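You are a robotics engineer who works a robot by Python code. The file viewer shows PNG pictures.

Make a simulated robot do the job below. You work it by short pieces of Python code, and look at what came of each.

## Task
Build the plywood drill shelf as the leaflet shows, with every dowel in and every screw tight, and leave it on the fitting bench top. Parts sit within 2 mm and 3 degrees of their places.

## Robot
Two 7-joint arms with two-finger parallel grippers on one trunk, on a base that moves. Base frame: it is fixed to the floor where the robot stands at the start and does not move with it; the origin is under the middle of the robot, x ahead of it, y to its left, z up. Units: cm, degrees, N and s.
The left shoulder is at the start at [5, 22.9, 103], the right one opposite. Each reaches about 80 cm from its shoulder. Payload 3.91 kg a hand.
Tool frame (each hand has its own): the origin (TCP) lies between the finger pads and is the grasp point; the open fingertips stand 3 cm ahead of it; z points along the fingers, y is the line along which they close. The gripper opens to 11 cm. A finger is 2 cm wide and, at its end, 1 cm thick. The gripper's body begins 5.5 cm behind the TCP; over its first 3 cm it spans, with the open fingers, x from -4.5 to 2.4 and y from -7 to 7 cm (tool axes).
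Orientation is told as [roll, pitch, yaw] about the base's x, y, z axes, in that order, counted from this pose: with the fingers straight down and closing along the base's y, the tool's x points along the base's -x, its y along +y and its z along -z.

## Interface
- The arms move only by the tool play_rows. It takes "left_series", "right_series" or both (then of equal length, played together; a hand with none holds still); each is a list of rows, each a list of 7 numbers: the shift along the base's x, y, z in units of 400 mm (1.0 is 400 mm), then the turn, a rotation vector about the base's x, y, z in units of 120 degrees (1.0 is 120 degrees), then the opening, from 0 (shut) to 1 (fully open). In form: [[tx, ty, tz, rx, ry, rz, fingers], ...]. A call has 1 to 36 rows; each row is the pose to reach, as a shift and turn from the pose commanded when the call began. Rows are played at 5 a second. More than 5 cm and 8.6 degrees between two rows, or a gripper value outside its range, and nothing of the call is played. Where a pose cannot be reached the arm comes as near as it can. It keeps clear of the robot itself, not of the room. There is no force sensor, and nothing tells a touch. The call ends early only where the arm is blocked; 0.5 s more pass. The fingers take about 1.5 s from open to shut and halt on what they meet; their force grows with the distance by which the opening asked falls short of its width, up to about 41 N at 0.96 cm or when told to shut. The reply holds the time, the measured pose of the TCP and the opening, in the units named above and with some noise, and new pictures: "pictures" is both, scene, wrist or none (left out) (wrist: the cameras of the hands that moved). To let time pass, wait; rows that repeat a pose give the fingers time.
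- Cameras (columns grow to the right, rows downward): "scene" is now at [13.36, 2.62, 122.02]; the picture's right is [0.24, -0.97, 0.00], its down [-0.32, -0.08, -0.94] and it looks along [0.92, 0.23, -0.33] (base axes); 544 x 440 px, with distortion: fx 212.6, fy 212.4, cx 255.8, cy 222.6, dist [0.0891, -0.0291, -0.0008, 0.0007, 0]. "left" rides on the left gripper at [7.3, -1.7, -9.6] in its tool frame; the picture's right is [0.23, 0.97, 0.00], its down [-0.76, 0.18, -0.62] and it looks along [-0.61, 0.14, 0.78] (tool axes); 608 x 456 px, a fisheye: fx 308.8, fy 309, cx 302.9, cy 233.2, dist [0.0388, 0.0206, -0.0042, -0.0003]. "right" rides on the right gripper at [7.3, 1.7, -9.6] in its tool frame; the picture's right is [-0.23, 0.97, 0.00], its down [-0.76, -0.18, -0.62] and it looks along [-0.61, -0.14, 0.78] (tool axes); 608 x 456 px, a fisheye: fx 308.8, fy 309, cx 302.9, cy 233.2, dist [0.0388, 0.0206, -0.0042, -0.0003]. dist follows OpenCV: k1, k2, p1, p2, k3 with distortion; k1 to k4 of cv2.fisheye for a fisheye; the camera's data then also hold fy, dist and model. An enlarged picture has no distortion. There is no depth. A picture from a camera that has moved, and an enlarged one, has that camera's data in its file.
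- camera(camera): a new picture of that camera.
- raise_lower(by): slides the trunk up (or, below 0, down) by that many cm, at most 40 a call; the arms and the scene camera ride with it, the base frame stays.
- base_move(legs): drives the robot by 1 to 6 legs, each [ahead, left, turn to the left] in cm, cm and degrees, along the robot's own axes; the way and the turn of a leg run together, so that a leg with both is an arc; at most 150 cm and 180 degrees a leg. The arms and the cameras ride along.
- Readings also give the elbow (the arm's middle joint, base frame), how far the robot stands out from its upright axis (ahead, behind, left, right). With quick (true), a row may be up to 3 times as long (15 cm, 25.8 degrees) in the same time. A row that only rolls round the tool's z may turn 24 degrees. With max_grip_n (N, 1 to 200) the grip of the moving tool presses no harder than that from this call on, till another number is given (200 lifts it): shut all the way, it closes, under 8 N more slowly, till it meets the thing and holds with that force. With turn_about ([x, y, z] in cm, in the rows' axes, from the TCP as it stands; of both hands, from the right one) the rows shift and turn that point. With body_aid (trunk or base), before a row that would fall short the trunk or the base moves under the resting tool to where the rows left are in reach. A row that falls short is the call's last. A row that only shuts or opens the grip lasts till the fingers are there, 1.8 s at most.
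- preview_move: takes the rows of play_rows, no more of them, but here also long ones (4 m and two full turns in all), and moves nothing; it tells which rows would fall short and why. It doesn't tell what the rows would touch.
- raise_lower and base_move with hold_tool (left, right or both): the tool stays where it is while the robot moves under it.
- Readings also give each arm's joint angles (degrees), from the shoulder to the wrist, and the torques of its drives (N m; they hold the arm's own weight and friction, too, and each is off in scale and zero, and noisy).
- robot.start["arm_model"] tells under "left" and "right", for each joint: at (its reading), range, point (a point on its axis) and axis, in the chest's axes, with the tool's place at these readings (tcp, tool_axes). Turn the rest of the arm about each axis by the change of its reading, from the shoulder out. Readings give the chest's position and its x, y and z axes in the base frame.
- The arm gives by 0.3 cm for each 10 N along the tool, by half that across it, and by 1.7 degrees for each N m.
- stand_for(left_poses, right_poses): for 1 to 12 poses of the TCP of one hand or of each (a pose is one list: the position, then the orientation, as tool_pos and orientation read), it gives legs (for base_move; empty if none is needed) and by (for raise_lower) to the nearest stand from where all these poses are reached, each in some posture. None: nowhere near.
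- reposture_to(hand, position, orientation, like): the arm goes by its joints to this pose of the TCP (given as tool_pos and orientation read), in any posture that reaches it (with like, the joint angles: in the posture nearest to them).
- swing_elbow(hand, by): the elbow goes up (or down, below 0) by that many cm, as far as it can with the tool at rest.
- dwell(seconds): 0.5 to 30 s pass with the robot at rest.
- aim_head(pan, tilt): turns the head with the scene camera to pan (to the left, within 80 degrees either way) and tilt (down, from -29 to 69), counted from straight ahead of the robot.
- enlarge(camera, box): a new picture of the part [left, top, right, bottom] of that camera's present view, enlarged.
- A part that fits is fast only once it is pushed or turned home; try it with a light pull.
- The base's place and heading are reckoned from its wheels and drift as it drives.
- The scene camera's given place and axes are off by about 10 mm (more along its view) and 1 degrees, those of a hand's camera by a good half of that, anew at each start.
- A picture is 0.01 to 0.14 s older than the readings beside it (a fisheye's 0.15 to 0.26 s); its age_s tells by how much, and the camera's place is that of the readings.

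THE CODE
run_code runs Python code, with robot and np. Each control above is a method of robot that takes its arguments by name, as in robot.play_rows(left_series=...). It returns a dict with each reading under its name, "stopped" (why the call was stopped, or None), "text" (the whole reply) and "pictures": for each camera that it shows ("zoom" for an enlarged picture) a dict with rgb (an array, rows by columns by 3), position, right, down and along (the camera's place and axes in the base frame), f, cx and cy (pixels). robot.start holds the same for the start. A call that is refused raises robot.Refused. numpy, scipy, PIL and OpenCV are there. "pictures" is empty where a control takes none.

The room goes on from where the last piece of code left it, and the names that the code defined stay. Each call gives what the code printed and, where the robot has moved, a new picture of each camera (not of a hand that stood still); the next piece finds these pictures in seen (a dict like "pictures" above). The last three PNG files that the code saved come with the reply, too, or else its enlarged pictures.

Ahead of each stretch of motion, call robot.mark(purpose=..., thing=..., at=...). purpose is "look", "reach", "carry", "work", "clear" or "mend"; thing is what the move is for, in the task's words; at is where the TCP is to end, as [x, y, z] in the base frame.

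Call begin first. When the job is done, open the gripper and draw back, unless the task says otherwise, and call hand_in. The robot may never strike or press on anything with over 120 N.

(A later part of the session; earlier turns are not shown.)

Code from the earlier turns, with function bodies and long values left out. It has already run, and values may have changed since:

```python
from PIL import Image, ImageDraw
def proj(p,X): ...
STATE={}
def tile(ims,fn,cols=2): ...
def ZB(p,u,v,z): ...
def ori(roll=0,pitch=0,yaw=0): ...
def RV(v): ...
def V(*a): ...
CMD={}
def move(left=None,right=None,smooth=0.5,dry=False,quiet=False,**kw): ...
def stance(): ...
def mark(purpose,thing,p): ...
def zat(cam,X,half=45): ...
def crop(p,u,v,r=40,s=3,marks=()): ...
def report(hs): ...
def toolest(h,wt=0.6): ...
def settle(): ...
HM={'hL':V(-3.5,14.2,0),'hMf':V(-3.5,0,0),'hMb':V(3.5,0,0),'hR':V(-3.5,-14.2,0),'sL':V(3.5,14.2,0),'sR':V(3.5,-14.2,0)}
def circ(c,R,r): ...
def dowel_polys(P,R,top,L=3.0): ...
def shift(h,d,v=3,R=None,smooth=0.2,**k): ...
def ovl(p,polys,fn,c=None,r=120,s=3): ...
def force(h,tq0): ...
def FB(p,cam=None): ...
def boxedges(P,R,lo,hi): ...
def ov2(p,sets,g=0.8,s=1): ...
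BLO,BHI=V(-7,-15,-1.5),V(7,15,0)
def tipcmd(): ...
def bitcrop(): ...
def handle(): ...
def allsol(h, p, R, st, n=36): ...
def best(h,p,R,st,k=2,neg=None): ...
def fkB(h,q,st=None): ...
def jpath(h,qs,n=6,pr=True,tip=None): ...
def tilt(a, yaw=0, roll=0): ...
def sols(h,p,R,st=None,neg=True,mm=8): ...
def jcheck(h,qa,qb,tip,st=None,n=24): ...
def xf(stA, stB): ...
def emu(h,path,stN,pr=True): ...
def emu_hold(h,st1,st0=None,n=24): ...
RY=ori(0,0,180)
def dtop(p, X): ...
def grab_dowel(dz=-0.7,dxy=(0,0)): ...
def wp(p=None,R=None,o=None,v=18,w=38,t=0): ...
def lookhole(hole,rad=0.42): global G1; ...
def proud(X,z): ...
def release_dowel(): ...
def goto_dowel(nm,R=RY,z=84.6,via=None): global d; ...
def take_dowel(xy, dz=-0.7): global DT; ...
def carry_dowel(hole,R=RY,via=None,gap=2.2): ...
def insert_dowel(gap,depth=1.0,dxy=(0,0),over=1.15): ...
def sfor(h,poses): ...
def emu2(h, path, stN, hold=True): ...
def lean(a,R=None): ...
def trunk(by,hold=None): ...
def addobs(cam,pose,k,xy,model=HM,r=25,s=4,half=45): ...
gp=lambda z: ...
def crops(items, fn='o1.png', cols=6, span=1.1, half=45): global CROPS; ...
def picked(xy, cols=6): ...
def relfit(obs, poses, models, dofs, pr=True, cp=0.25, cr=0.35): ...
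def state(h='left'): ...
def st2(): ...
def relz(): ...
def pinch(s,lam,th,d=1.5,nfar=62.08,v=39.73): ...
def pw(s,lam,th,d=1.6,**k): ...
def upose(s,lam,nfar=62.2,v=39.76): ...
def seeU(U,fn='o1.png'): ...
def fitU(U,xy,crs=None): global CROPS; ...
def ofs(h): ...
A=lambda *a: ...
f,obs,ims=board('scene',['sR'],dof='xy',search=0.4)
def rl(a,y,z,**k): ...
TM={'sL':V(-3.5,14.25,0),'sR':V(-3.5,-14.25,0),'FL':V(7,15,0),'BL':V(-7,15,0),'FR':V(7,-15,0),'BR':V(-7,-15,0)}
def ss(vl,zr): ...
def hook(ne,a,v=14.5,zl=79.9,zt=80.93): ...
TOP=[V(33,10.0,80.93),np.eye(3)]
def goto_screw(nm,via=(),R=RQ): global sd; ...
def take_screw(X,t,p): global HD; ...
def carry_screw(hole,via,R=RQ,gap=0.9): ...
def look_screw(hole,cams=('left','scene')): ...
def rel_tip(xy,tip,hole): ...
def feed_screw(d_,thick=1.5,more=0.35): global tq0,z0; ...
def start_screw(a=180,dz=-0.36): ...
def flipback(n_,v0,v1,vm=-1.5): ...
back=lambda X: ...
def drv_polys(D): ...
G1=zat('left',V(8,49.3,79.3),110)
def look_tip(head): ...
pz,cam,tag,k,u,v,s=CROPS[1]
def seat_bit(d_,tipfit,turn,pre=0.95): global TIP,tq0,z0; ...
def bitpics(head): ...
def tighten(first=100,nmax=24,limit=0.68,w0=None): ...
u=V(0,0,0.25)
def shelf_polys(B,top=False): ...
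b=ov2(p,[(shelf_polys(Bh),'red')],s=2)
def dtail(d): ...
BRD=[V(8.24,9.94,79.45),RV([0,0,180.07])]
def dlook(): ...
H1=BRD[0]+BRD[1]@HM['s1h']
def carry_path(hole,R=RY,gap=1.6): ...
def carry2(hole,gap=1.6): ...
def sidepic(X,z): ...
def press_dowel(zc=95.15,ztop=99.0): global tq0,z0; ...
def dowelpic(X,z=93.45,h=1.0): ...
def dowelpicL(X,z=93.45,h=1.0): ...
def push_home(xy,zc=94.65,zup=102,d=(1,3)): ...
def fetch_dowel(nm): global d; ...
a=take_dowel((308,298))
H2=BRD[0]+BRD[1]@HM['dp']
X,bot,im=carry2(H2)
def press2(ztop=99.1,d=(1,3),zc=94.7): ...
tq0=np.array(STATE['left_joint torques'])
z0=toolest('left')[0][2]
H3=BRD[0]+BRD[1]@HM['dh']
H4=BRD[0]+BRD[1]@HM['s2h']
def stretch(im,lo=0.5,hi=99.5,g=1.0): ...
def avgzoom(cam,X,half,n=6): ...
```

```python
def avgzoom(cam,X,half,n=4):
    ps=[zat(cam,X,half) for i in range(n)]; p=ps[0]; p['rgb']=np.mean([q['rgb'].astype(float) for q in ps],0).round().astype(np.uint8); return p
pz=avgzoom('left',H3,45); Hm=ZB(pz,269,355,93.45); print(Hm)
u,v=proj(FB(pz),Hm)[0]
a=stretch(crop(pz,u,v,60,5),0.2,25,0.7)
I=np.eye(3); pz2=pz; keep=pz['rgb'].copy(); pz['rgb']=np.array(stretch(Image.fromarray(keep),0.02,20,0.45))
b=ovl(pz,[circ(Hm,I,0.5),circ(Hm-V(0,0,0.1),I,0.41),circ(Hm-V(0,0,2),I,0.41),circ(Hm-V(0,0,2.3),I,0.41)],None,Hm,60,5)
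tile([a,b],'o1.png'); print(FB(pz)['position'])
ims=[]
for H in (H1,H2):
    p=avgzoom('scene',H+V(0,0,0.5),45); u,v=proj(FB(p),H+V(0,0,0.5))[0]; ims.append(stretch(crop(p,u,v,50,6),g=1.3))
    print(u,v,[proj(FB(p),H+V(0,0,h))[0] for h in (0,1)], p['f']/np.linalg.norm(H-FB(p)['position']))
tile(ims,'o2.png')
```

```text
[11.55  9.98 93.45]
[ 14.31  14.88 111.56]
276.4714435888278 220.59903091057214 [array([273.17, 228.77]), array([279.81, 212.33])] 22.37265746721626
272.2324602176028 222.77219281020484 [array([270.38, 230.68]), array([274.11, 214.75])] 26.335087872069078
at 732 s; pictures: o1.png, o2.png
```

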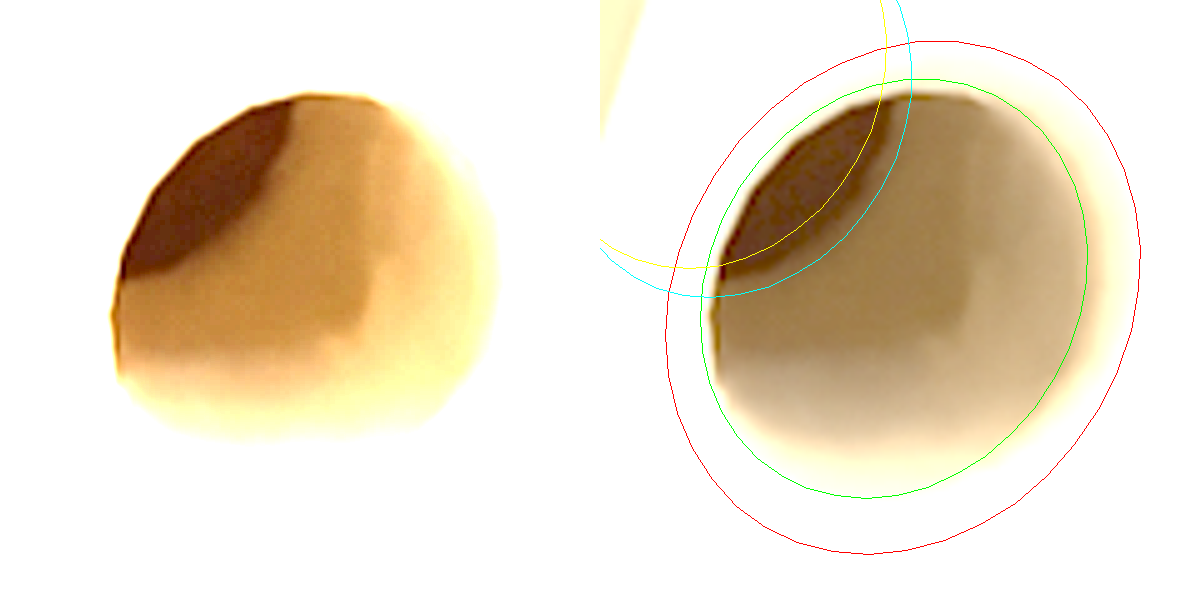

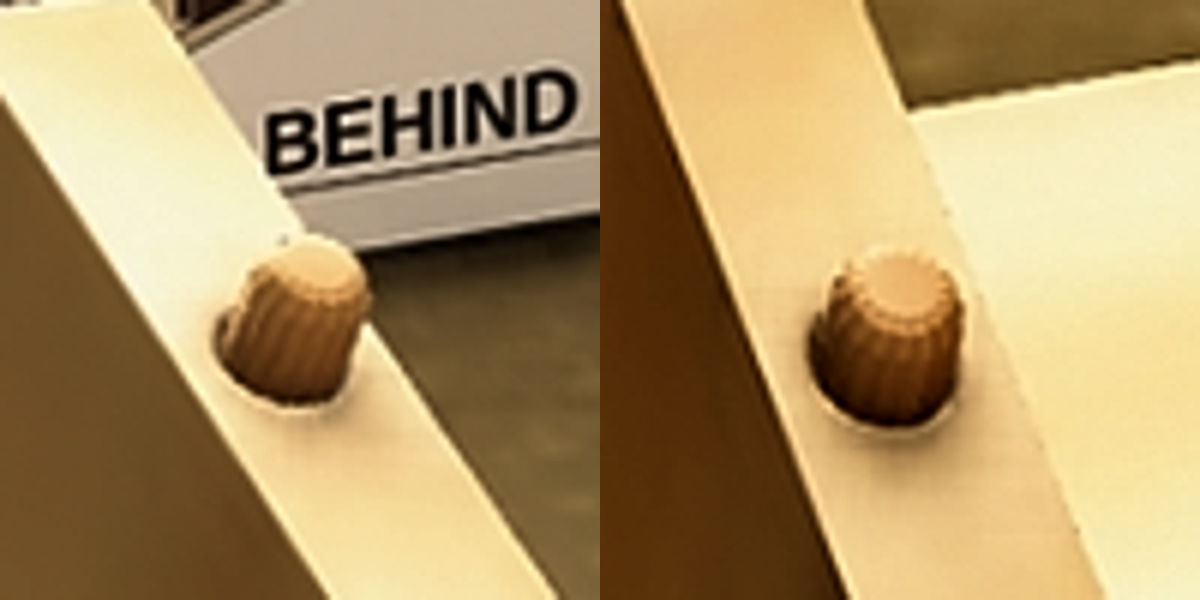

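```python
fetch_dowel('d6')
```

```text
at 736 s; pictures: scene, left, o1.png
```

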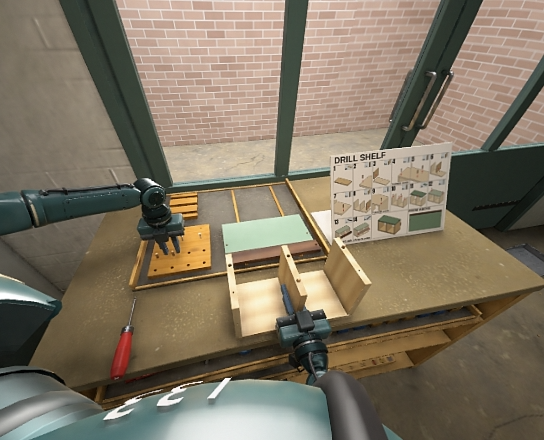

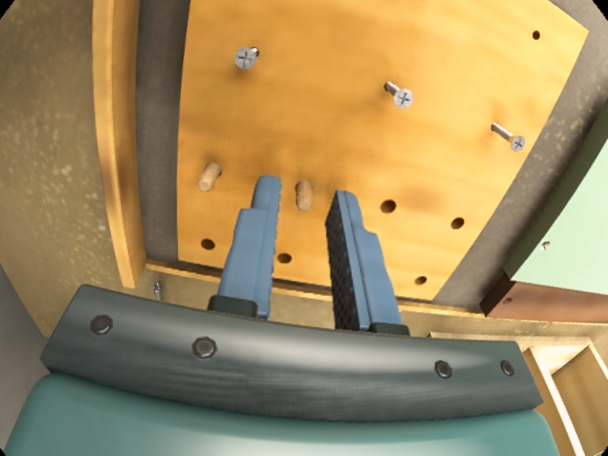

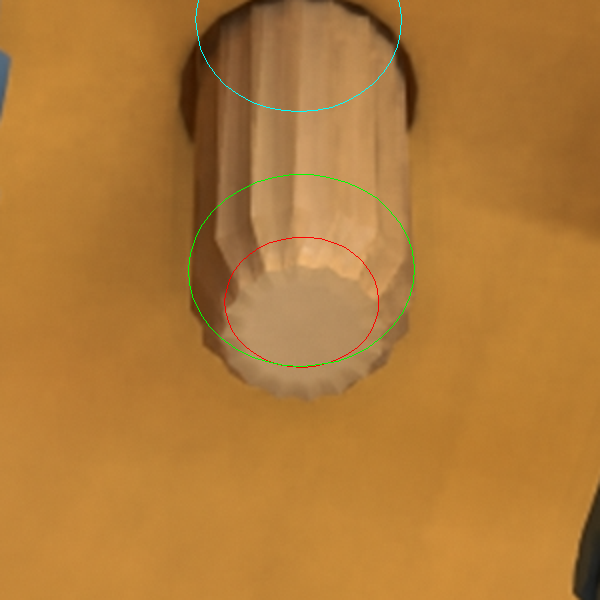

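```python
a=take_dowel((305,332)); DT=V(0,0,2.0)
X,bot,im=carry2(H3); tile([a,im],'o1.png')
```

```text
in tool [-0.14  0.02  2.81]
w 0.65
DT [ 0.13 -0.04  2.02]
left cmd [ 11.74   9.94 100.05] [  0.   0. 180.] | off [ 0.02 -0.08  0.17] [-0.01 -0.1   0.27] [0.04 0.04 0.13] [0.1  0.1  0.07] | w 0.65 
   q [83.0, 25.9, -80.1, 97.1, 84.6, -97.6, -77.1] tq [14.99, -0.64, 4.88, 0.94, 0.0, 0.13, 0.05] elbow [ 17.  39. 116.]
hole [11.94 10.12 93.45] dowel end [11.73  9.89 95.18] d [ 0.21  0.23 -1.73]
at 745 s; pictures: scene, left, o1.png
```

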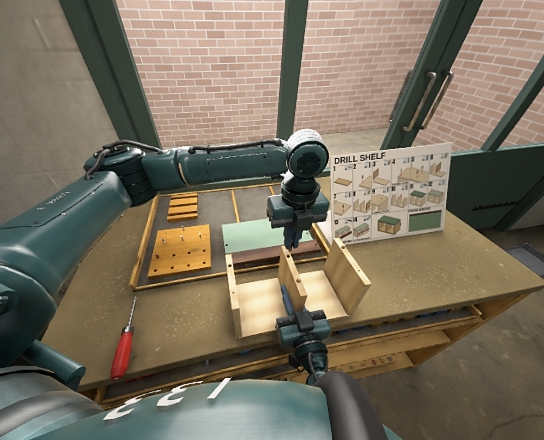

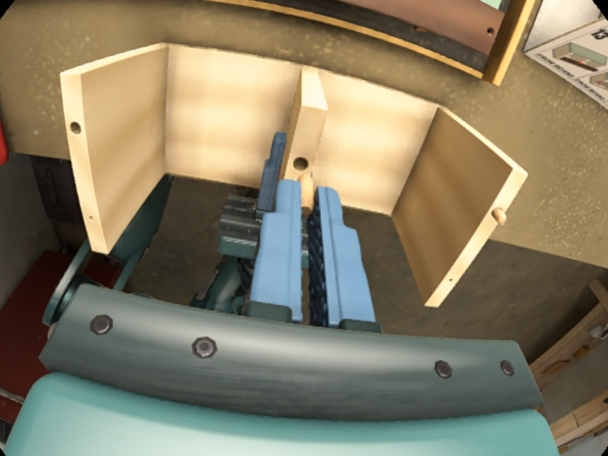

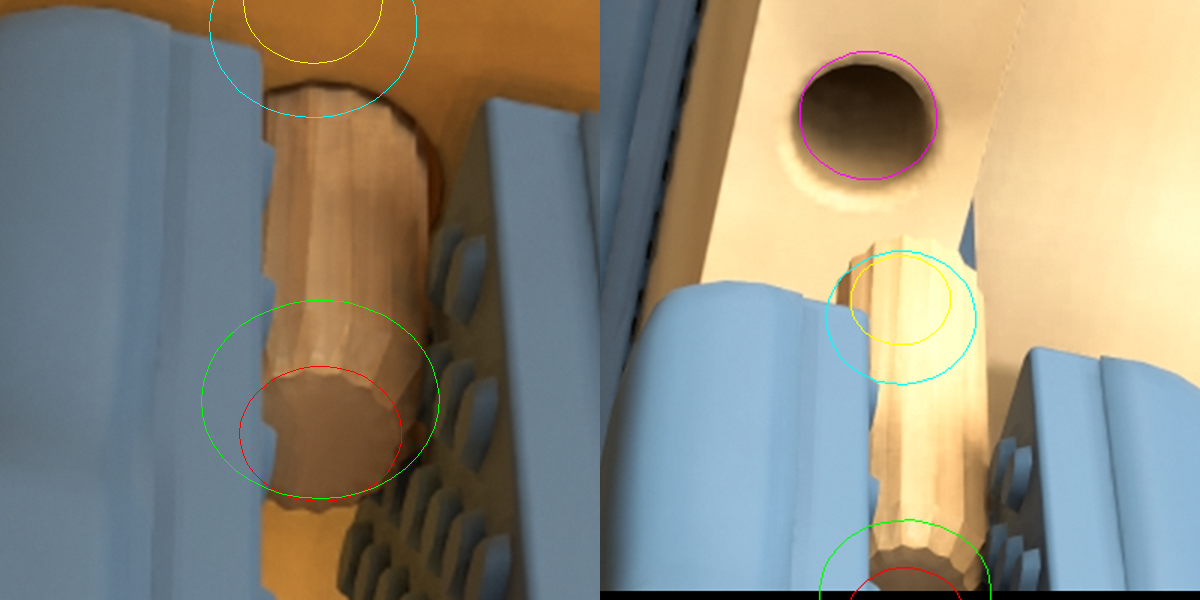

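```python
def insert2(gap,dxy,zc=94.9,d=(2,3)):
    global tq0,z0
    tq0=np.array(STATE['left_joint torques']); z0=toolest('left')[0][2]; c=CMD['left'][0]
    mark('work','dowel',c-V(0,0,gap+1))
    move(left=[wp(c+V(dxy[0],dxy[1],-gap+0.4),v=5),wp(c+V(dxy[0],dxy[1],-gap-0.75),v=1.8)],smooth=0.2,quiet=True)
    F=force('left',tq0)[0]; sunk=z0-toolest('left')[0][2]-gap; print('F',F,'sunk',sunk)
    if sunk<0.2 or F[2]<-11: print('NOT IN'); return False
    shift('left',[0,0,-1.35],v=2.4,quiet=True)
    F=force('left',tq0)[0]; sunk=z0-toolest('left')[0][2]-gap; print('F',F,'sunk',sunk)
    if sunk<0.65: print('SHALLOW'); return False
    return press2(d=d,zc=zc)
def dowelpic2(H):
    p=avgzoom('scene',H+V(0,0,0.5),45,3); u,v=proj(FB(p),H+V(0,0,0.5))[0]
    print('px per cm up',((proj(FB(p),H+V(0,0,1))[0]-proj(FB(p),H)[0])*6).round(0),'scale',round(6*p['f']/np.linalg.norm(H-FB(p)['position'])))
    return stretch(crop(p,u,v,50,6),g=1.3)
if insert2(1.7,(0.08,0.27),d=(0,3.5)):
    settle(); tile([dowelpic2(H3),dowelpicL(H3)],'o1.png')
```

```text
F [  1.33   2.29 -11.72] sunk 0.05324504847435496
NOT IN
at 747 s; pictures: scene, left
```

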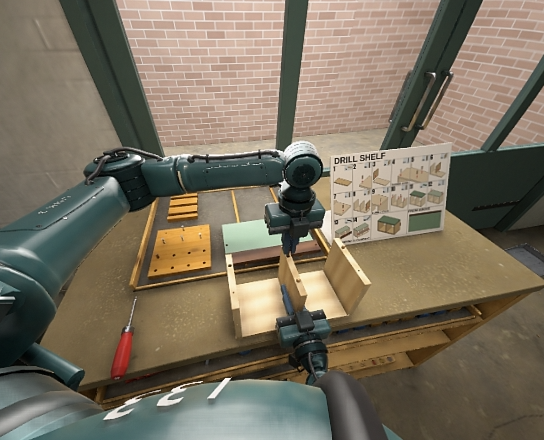

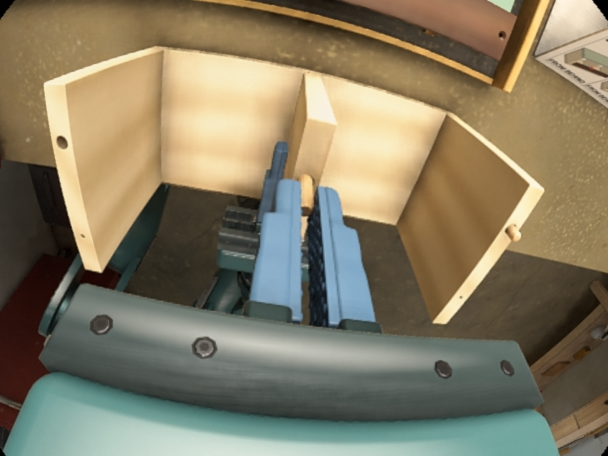

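```python
report(['left'])
a=dowelpic2(H3); p=zat('left',H3,45); b=stretch(crop(p,*proj(FB(p),H3)[0],100,3),g=1.2)
tile([a,b],'o1.png')
```

```text
left cmd [11.82 10.21 97.6 ] [  0.   0. 180.] | off [-0.11 -0.03  0.79] [-0.12 -0.11  0.87] [-0.2  -0.06  0.03] [-0.2   0.   -0.13] | w 0.65 
   q [81.0, 26.7, -81.0, 97.7, 82.6, -95.8, -77.4] tq [8.98, 0.43, 2.41, 0.32, -0.23, 0.02, 0.0] elbow [ 16.  40. 115.]
px per cm up [ 15. -97.] scale 145
at 747 s; pictures: o1.png
```

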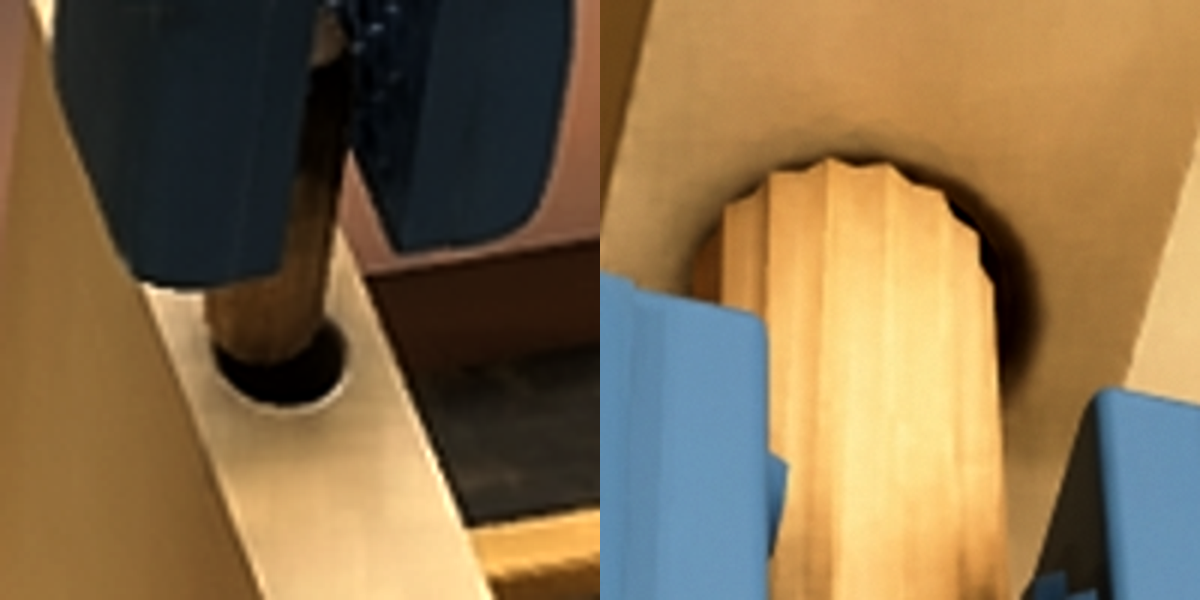

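```python
c=CMD['left'][0].copy()
move(left=[wp(c+V(0,0,0.7),v=3),wp(c+V(-0.24,-0.04,0.7),v=1.5),wp(c+V(-0.24,-0.04,0.0),v=1.8)],smooth=0.1,quiet=True)
F=state('left')
a=dowelpic2(H3); p=zat('left',H3,45); b=stretch(crop(p,*proj(FB(p),H3)[0],100,3),g=1.2)
tile([a,b],'o1.png')
```

```text
F [-0.4  0.9 -3.3] M [-0.27  0.34 -0.03] hand down 2.16 off [-0.02 -0.19  0.42] [ 0.   0.  -0.1] w 0.65
px per cm up [ 15. -97.] scale 145
at 748 s; pictures: scene, right, left, o1.png
```

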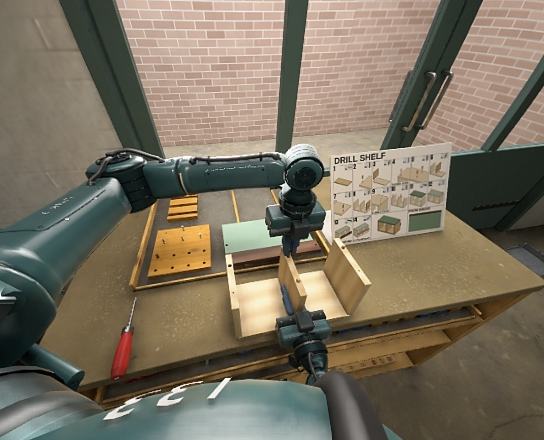

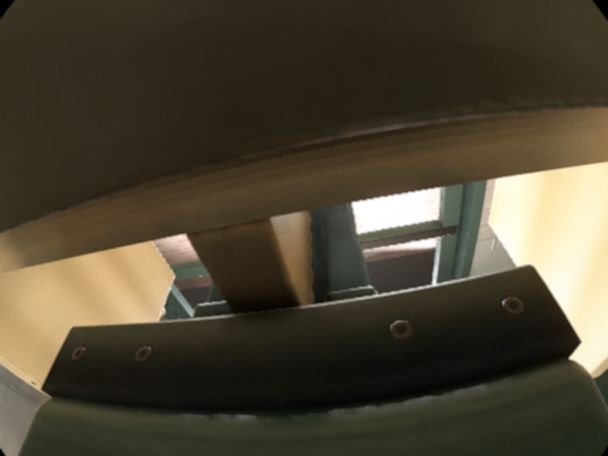

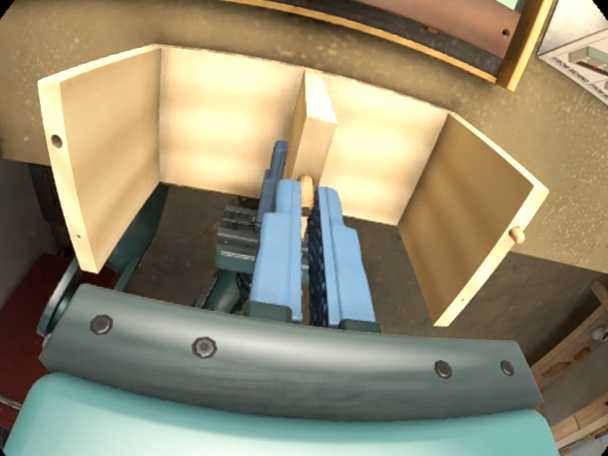

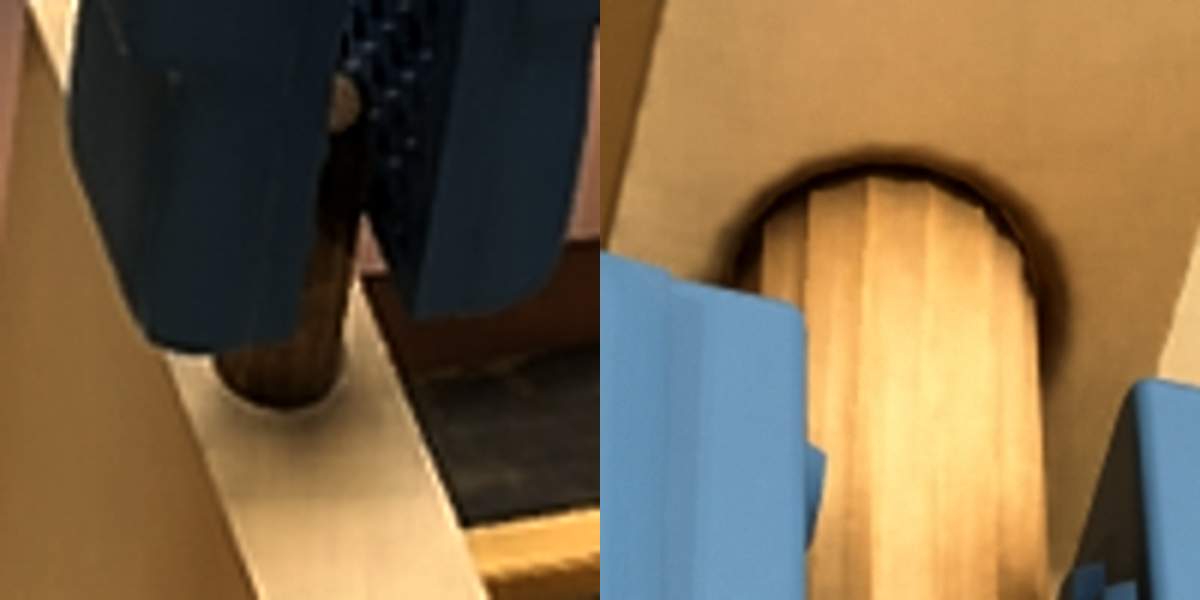

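```python
shift('left',[0,0,-1.45],v=2.4,quiet=True); F=state('left')
if z0-toolest('left')[0][2]>2.45:
    press2(d=(0,3.5),zc=94.9); settle(); tile([dowelpic2(H3),dowelpicL(H3)],'o1.png')
```

```text
F [ -2.7   0.5 -17.7] M [-0.36 -0.14 -0.03] hand down 2.82 off [ 0.02 -0.15  1.21] [-0.4 -0.3  0. ] w 0.65
z above 99.34883863145225 w 0.0
px per cm up [ 15. -97.] scale 145
at 755 s; pictures: scene, left, o1.png
```

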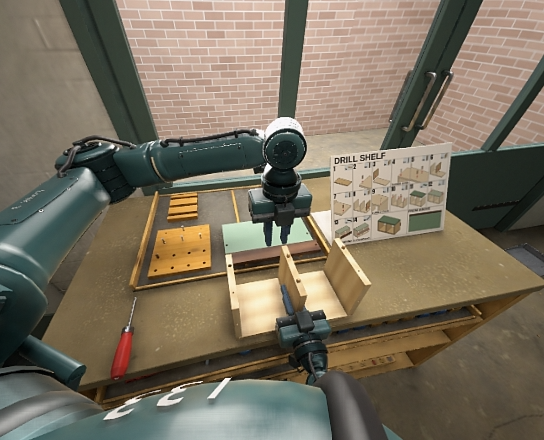

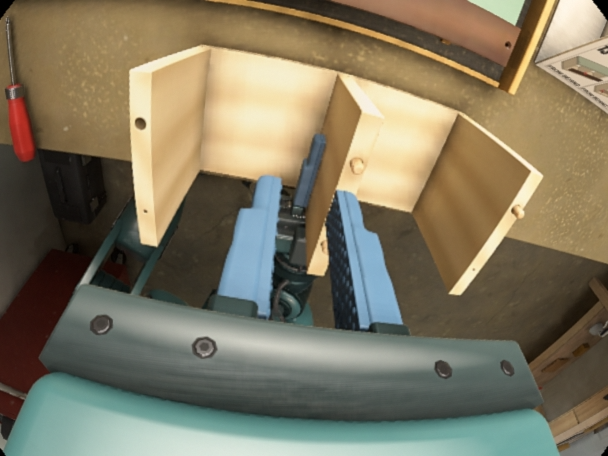

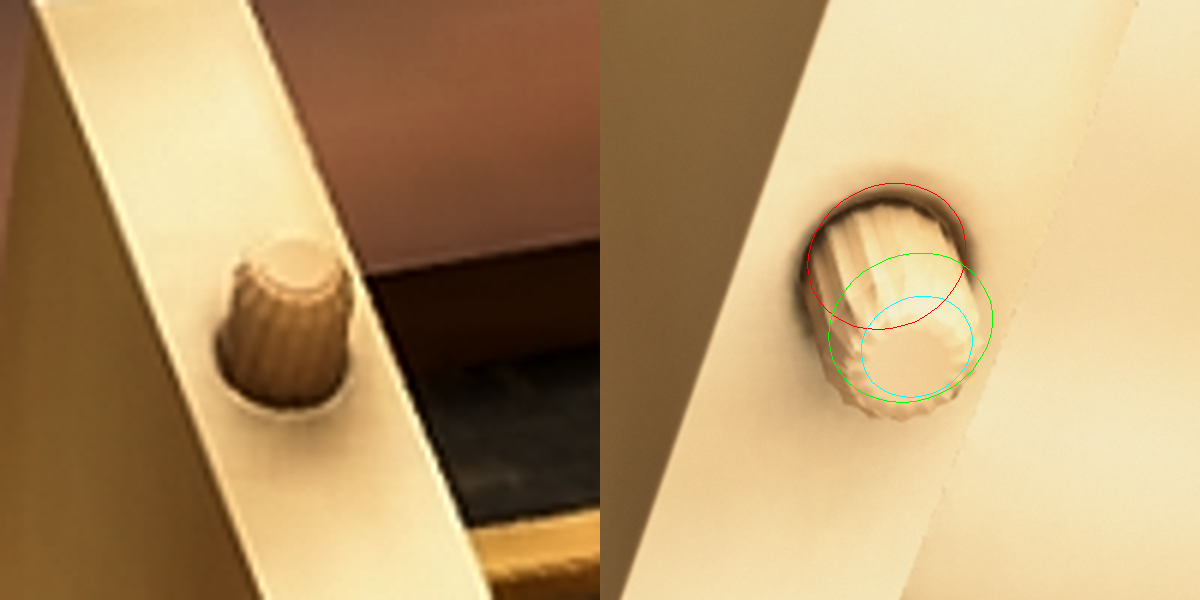

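```python
before=dowelpic2(H3)
mark('work','dowel',V(11.62,10.05,97.3))
move(left=[wp(V(11.62,10.2,100),o=0,v=10),wp(V(11.62,10.05,98.8),v=6)],smooth=0.3,quiet=True)
push_home((11.62,10.05),zc=94.62,d=(0,3.5)); settle()
tile([before,dowelpic2(H3)],'o1.png')
```

```text
px per cm up [ 15. -97.] scale 145
px per cm up [ 15. -98.] scale 147
at 760 s; pictures: scene, o1.png
```

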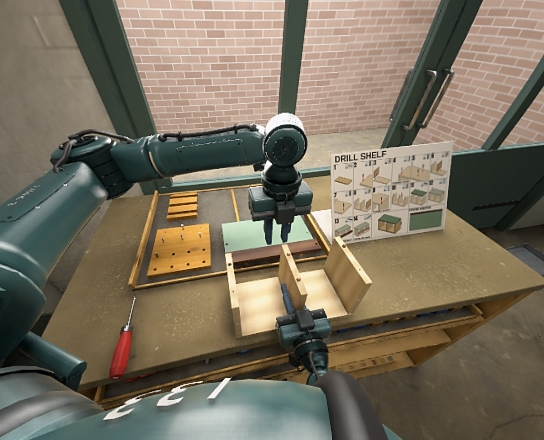

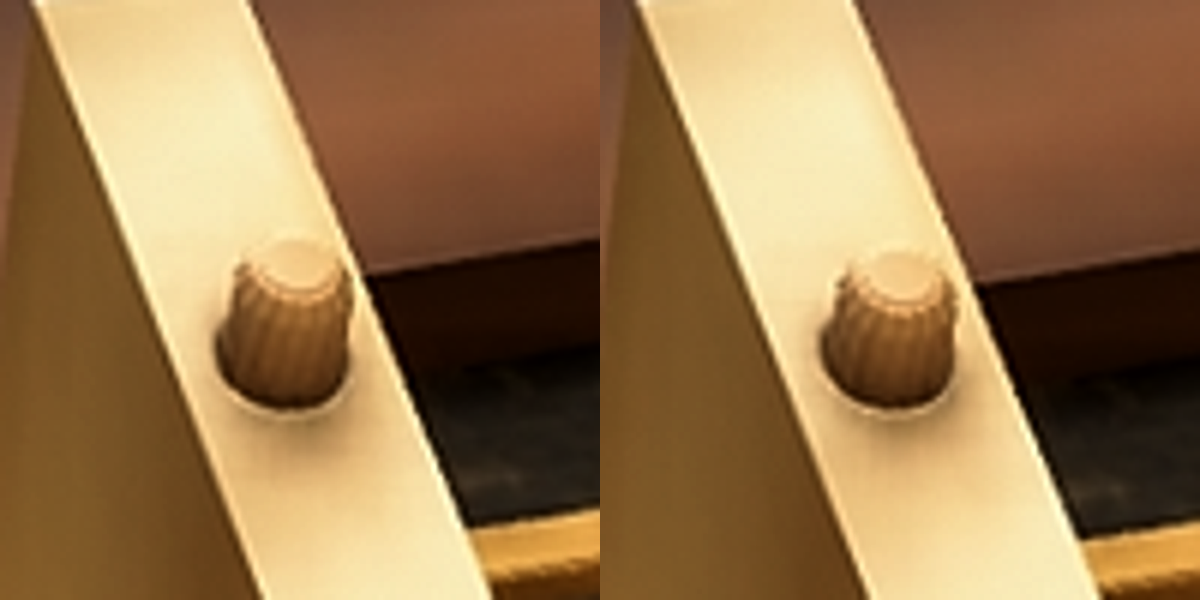

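```python
fetch_dowel('d7')
```

```text
at 764 s; pictures: scene, left, o1.png
```

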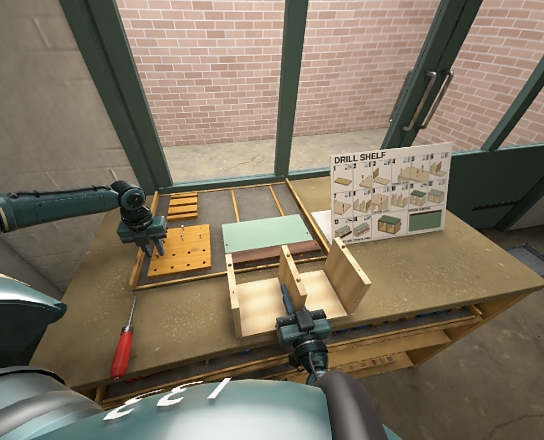

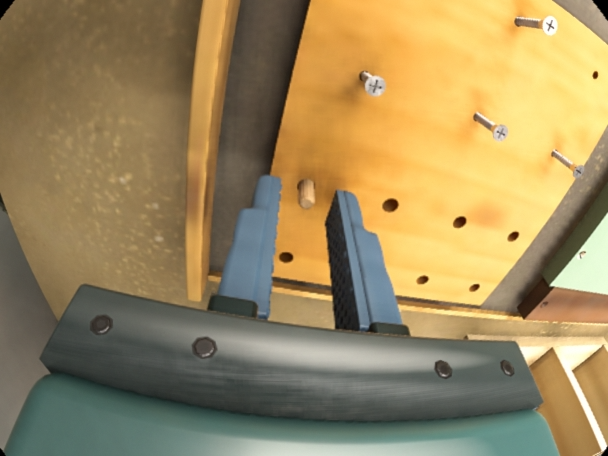

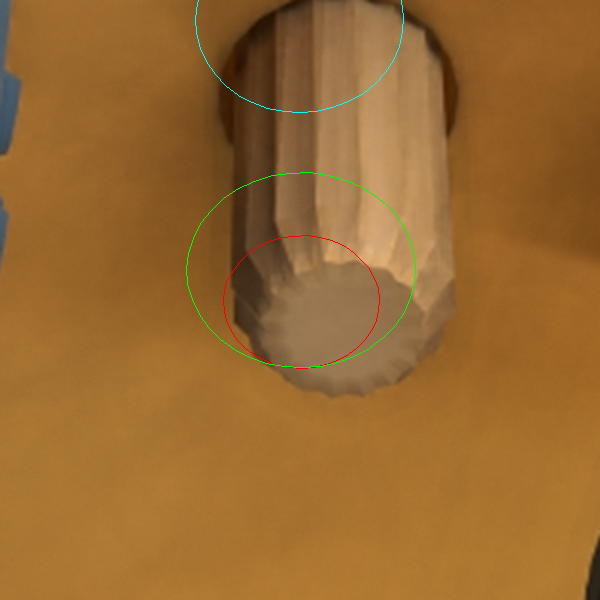

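```python
a=take_dowel((344,328)); DT=V(0,0,2.0)
X,bot,im=carry2(H4,gap=1.2)
ps=zat('scene',H4+V(0,0,0.8),20); P_,R_=G1['tool']
b=ovl(ps,dowel_polys(P_,R_,DT)[2:]+[circ(X,I,0.4)],None,H4+V(0,0,0.8),150,2)
tile([im,b],'o1.png'); a.save('o2.png'); print(FB(ps)['position'], ps['f']/np.linalg.norm(H4-FB(ps)['position'])*2)
```

```text
in tool [0.06 0.08 2.71]
w 0.63
DT [-0.07 -0.03  2.1 ]
left cmd [11.72 24.19 99.65] [  0.   0. 180.] | off [-0.14 -0.15  0.19] [-0.06 -0.07  0.23] [0.09 0.02 0.15] [0.2  0.1  0.17] | w 0.63 
   q [80.5, 52.8, -77.7, 122.4, 87.7, -97.1, -78.4] tq [11.58, 0.46, 4.91, 0.87, -0.05, 0.09, -0.01] elbow [ 16.  54. 115.]
hole [11.81 24.22 93.45] dowel end [11.64 24.11 94.87] d [ 0.17  0.11 -1.42]
[-19.5   24.23 133.91] 113.58710996132736
at 770 s; pictures: scene, left, o1.png, o2.png
```

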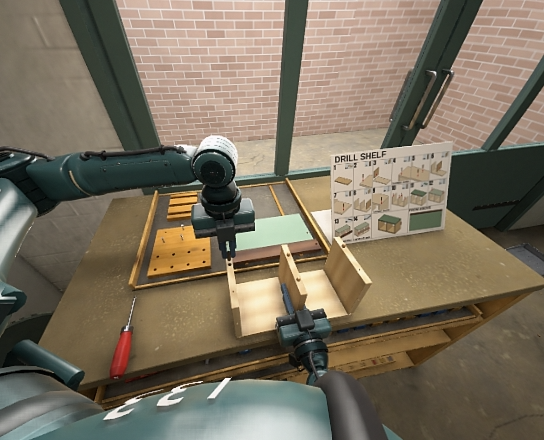

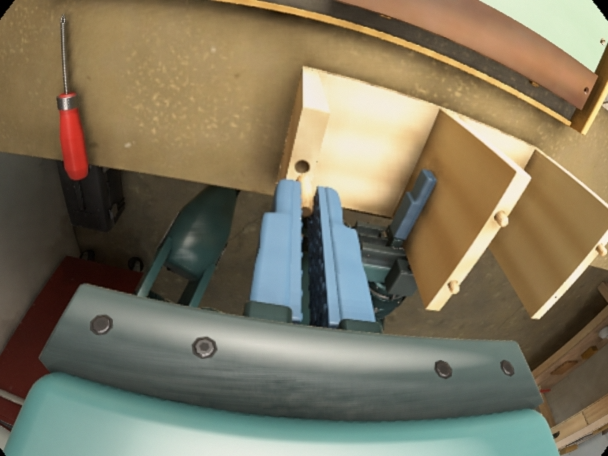

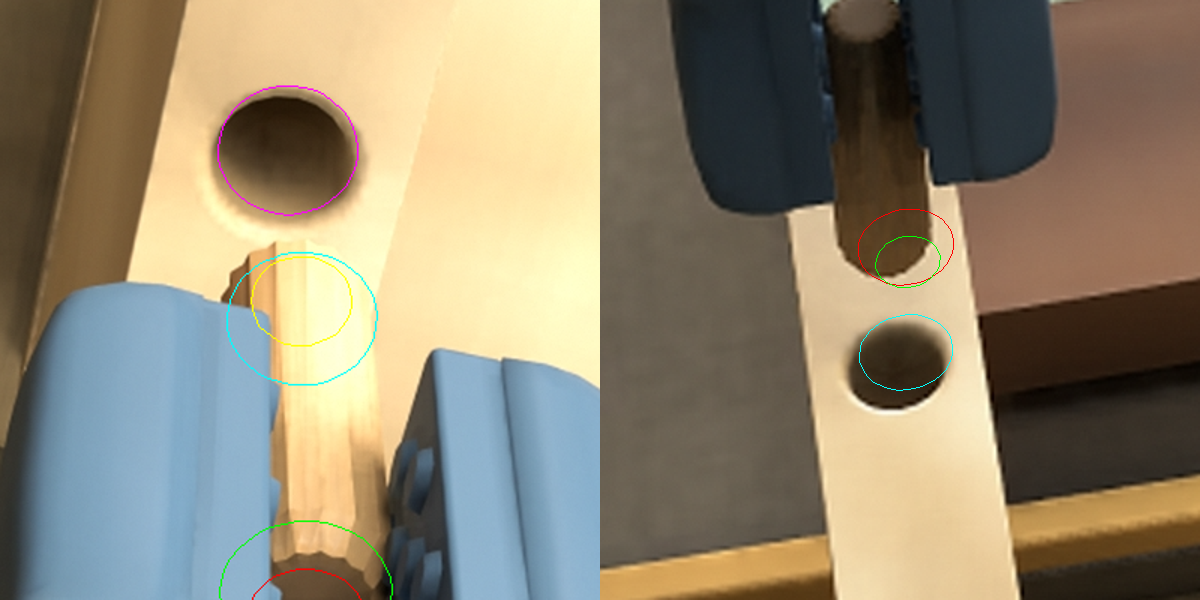

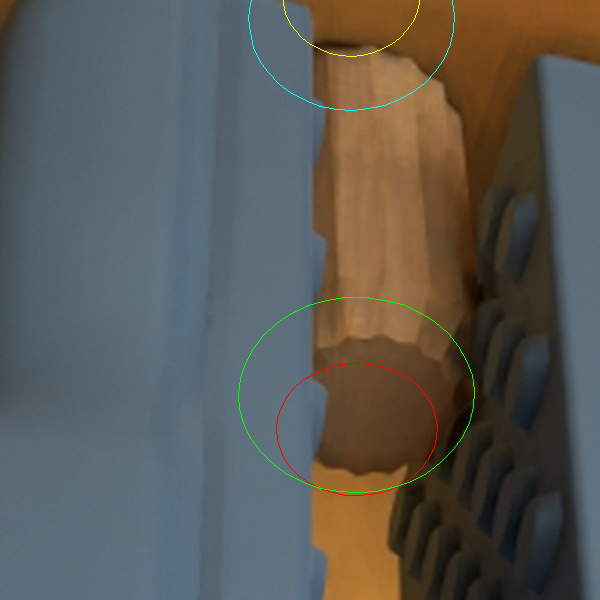

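```python
if insert2(1.45,(0.0,0.06),d=(0,3.5),zc=94.72):
    settle(); tile([dowelpic2(H4),dowelpicL(H4)],'o1.png')
```

```text
F [ 1.35 -3.73 -5.58] sunk 0.43047307005425073
F [  0.29  -7.69 -22.27] sunk 1.1391475342862691
z above 99.38614642647946 w 0.0
px per cm up [-13. -96.] scale 151
at 779 s; pictures: scene, left, o1.png
```

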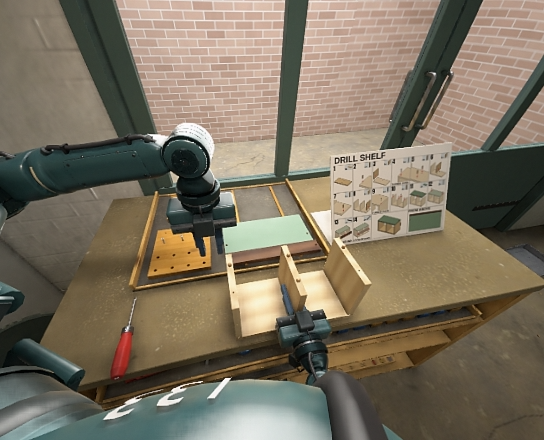

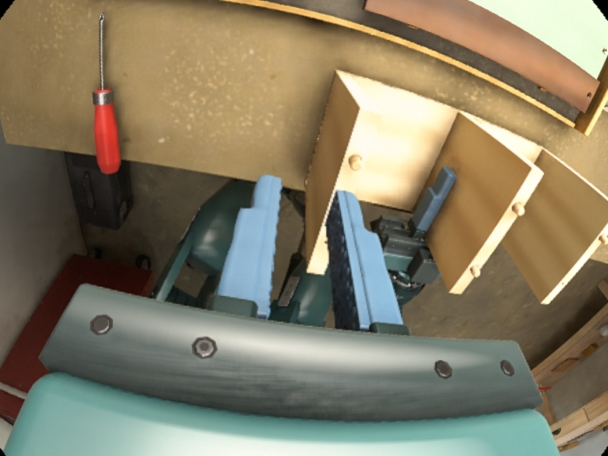

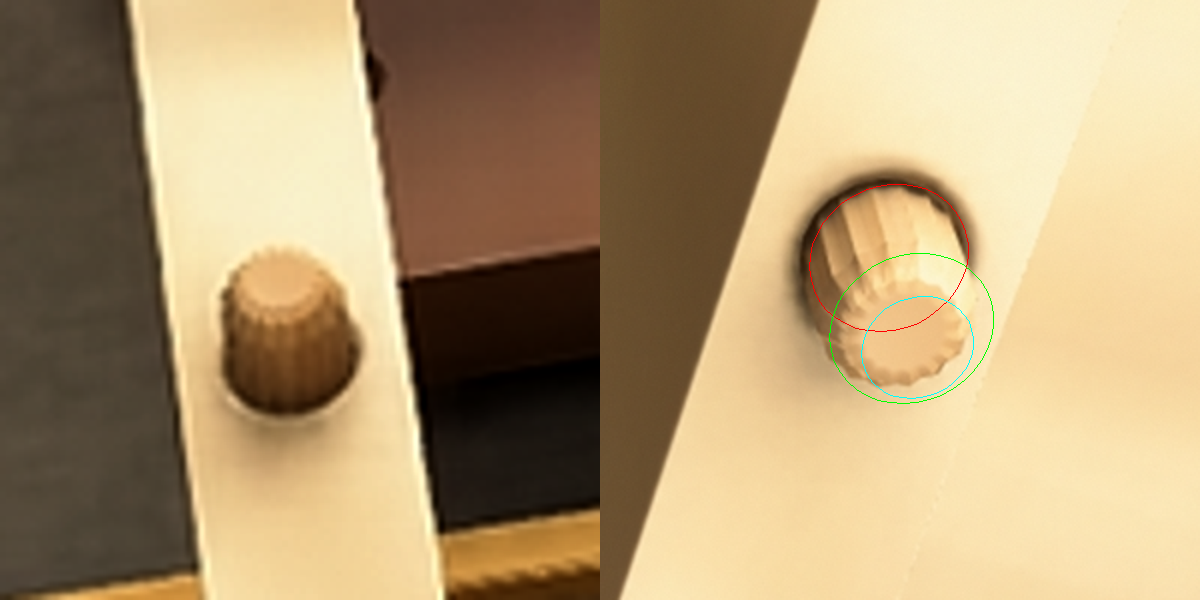

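```python
RM={'sL':V(0,14.25,0),'sR':V(0,-14.25,0),'BL':V(-2.25,15,0),'BR':V(-2.25,-15,0),'FL':V(2.25,15,0),'FR':V(2.25,-15,0),'bL':V(-2.25,15,-1.5),'bR':V(-2.25,-15,-1.5)}
RAIL=[V(23.75,8.7,80.93),np.eye(3)]
crops([('scene','T',TOP,TM,k) for k in ('sL','sR','FL','FR','BL')]+[('left','T',TOP,TM,'sR')]+[('scene','R',RAIL,RM,k) for k in ('sR','BR','FR','bR')]+[('left','R',RAIL,RM,k) for k in ('sR','BR')],span=2.0)
p=zat('scene',V(30,10,80),75); ov2(p,[(boxedges(*TOP,BLO,BHI),'red'),(boxedges(*RAIL,V(-2.25,-15,-1.5),V(2.25,15,0)),'cyan')],s=2).save('o2.png')
def HL(rho): return RV([-rho,0,0])@RY
def HR(rho): return RV([rho,0,0])@RY
print(HL(11),HR(11))
for z in (103,108,112):
  st=V(-29.9,11.5,z,0)
  for h,p_,R in (('left',V(33,21.6,83),HL(11)),('right',V(33,0.4,83),HR(11)),('left',V(8.2,20,98),HL(11)),('right',V(8.2,-0.1,98),HR(11))):
    print(z,h,p_,[(round(x[0]),np.round(x[2]).astype(int).tolist()) for x in best(h,p_,R,st,3)])
```

```text
[[ 1.   -0.    0.  ]
 [-0.   -0.98 -0.19]
 [ 0.    0.19 -0.98]] [[ 1.   -0.    0.  ]
 [-0.   -0.98  0.19]
 [-0.   -0.19 -0.98]]
103 left [33.  21.6 83. ] [(30, [89, 7, -90, 32, -80, 84, 25]), (30, [91, 7, -100, 32, -71, 81, 24]), (29, [94, 6, -110, 32, -61, 79, 23])]
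103 right [33.   0.4 83. ] [(31, [92, 8, -100, 33, -71, 81, 24]), (31, [89, 8, -90, 33, -80, 84, 24]), (30, [94, 7, -110, 33, -61, 79, 22])]
103 left [ 8.2 20.  98. ] [(37, [125, 33, -105, 105, -57, 78, 66]), (37, [125, 33, -105, 105, 123, -78, -114]), (31, [133, 30, -116, 105, -49, 71, 61])]
103 right [ 8.2 -0.1 98. ] [(37, [127, 38, -109, 106, -56, 78, 62]), (37, [127, 38, -109, 106, 124, -78, -118]), (30, [118, 40, -96, 106, -62, 85, 66])]
108 left [33.  21.6 83. ] [(28, [84, 6, -91, 30, -81, 80, 23]), (28, [87, 6, -101, 30, -72, 77, 22]), (28, [81, 6, -81, 30, -91, 82, 23])]
108 right [33.   0.4 83. ] [(29, [87, 7, -101, 31, -72, 77, 22]), (29, [89, 6, -111, 31, -62, 75, 21]), (29, [84, 7, -91, 31, -81, 80, 23])]
108 left [ 8.2 20.  98. ] [(36, [119, 33, -108, 108, -63, 72, 68]), (36, [119, 33, -108, 108, 117, -72, -112]), (36, [110, 35, -96, 108, -69, 79, 72])]
108 right [ 8.2 -0.1 98. ] [(34, [112, 41, -99, 110, -68, 80, 68]), (34, [112, 41, -99, 110, 112, -80, -112]), (34, [122, 39, -111, 110, -62, 72, 64])]
112 left [33.  21.6 83. ] [(24, [85, 3, -111, 26, -62, 72, 19]), (24, [86, 2, -121, 26, -52, 70, 17]), (24, [80, 4, -92, 26, -82, 76, 20])]
112 right [33.   0.4 83. ] [(25, [78, 5, -81, 27, -92, 79, 20]), (25, [76, 5, -72, 27, -101, 81, 20]), (25, [72, 3, -52, 27, -121, 85, 18])]
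112 left [ 8.2 20.  98. ] [(34, [115, 33, -110, 110, -68, 68, 70]), (34, [115, 33, -110, 110, 112, -68, -110]), (34, [105, 35, -99, 110, -75, 76, 73])]
112 right [ 8.2 -0.1 98. ] [(32, [107, 41, -101, 112, -74, 76, 68]), (32, [107, 41, -101, 112, 106, -76, -112]), (32, [117, 39, -113, 112, -68, 68, 66])]
at 779 s; pictures: o1.png, o2.png
```

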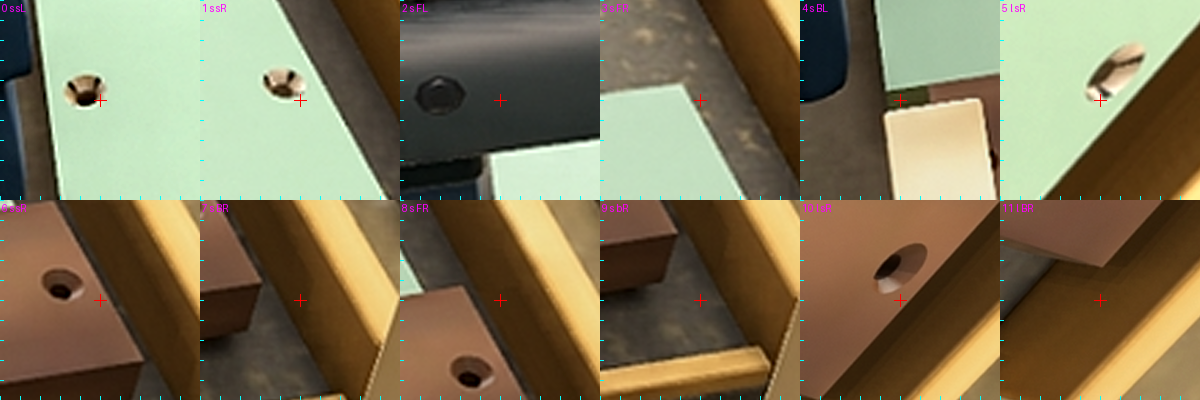

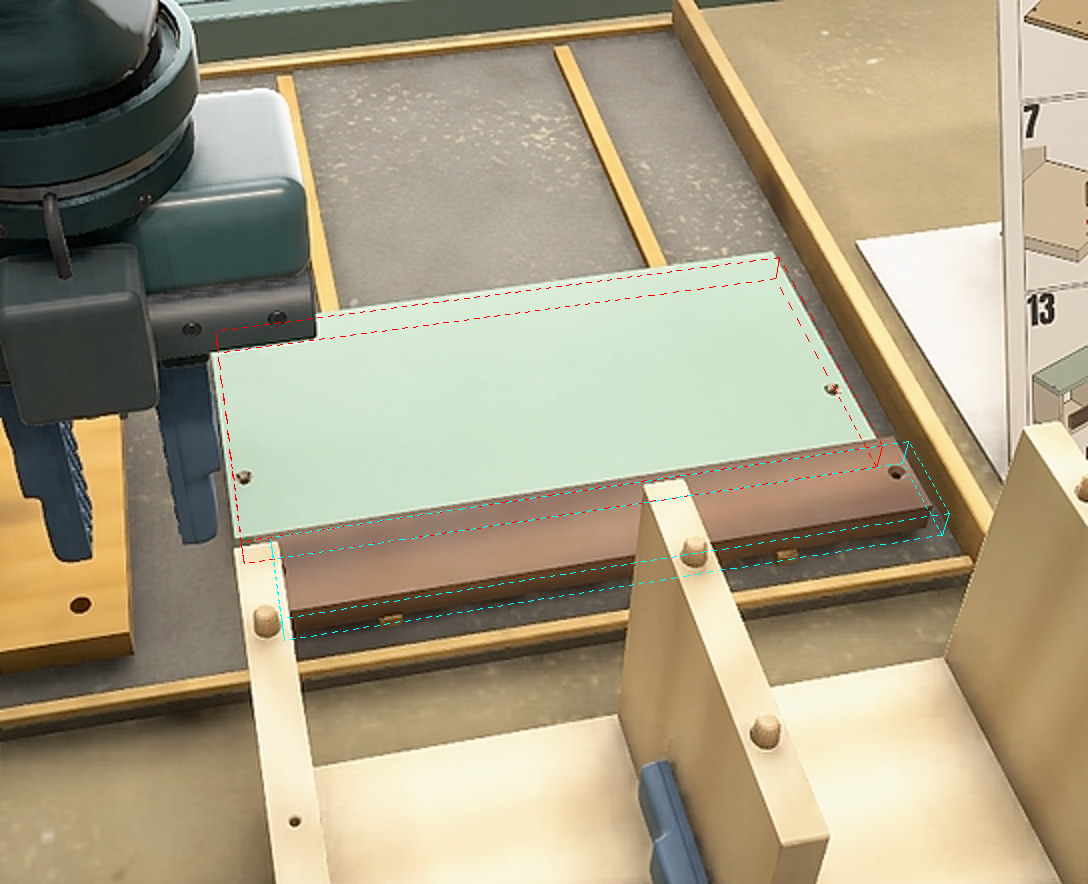

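```python
obs=picked({0:(86,91),1:(284,83),3:(683,85),4:(886,91),5:(1116,72),6:(63,285),7:(261,283),8:(463,286),9:(466,278),10:(900,268),11:(1101,266)})
for o in obs:
    if o[2]=='R' and o[3] in('sR','BR','FR'): print(o[1],o[3],ZB(o[0],o[4],o[5],81.0))
P=relfit([o for o in obs if o[2]=='T'],{'T':TOP},{'T':TM},{'T':'xyzr'}); TOP=P['T']
c=CMD['right']; print(STATE['right_joint angles'])
pathR=[wp(c[0]+V(0,0,0.4),o=4.5,t=0.4),wp(c[0]+V(-2,0,6),v=14),wp(V(0,9,97.5),v=20),wp(V(-6,-6,104),RV([0,30,0])@c[1],v=24),wp(V(-12,-14,110),RV([0,90,0])@c[1],v=24)]
move(right=pathR[:3],dry=True); move(right=pathR[:4],dry=True); move(right=pathR,dry=True)
for R in (RY,ori(0,0,0)):
    Rn=RV([0,0,-32.6])@R
    print([(round(x[0]),np.round(x[2]).astype(int).tolist()) for x in best('right',V(-12,-14,112),Rn,stance(),6)])
```

```text
scene sR [24.22 -4.95 81.  ]
scene BR [22.02 -5.68 81.  ]
scene FR [26.45 -5.69 81.  ]
left sR [24.16 -4.91 81.  ]
left BR [21.98 -5.63 81.  ]
T [33.3  10.43 81.14] [0.   0.   0.17]
{'left': array([-0.02, -0.01,  0.  , -0.01,  0.02, -0.02]), 'scene': array([ 0.02,  0.01, -0.  , -0.21,  0.1 ,  0.03])}
[('ssL', (-0.1, -0.0)), ('ssR', (0.1, 0.1)), ('sFR', (-0.1, -0.1)), ('sBL', (0.1, -0.0)), ('lsR', (-0.0, -0.0))]
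[1.6, 14.6, -53.5, 95.4, -97.4, -21.5, 108.1]
11 rows: every row is in reach
15 rows: right hand would fall short: row 12, 13, 14, 15 (row 12: joint 4 at its end (1 is at the shoulder); short by 2.6 cm and 5.0 degrees; the last pose is in reach with the trunk moved by -20.0 cm; with body_aid the robot looks for a place from which the rows are in reach)
23 rows: right hand would fall short: row 12, 13, 14, 15, 16, 17, 18, 19, 20, 21, 22, 23 (row 12: joint 4 at its end (1 is at the shoulder); short by 3.1 cm and 6.0 degrees; another posture of the arm reaches the last pose; with body_aid the robot looks for a place from which the rows are in reach)
[(22, [127, 56, -111, 109, -68, 93, 50]), (22, [127, 56, -111, 109, 112, -93, -130]), (21, [139, 52, -126, 109, -62, 86, 47]), (21, [139, 52, -126, 109, 118, -86, -133]), (19, [-41, 128, 54, 109, -62, 86, 47]), (19, [-41, 128, 54, 109, 118, -86, -133])]
[(22, [127, 56, -111, 109, -68, 93, -130]), (22, [127, 56, -111, 109, 112, -93, 50]), (21, [139, 52, -126, 109, -62, 86, -133]), (21, [139, 52, -126, 109, 118, -86, 47]), (19, [-41, 128, 54, 109, -62, 86, -133]), (19, [-41, 128, 54, 109, 118, -86, 47])]
at 779 s; pictures: scene
```

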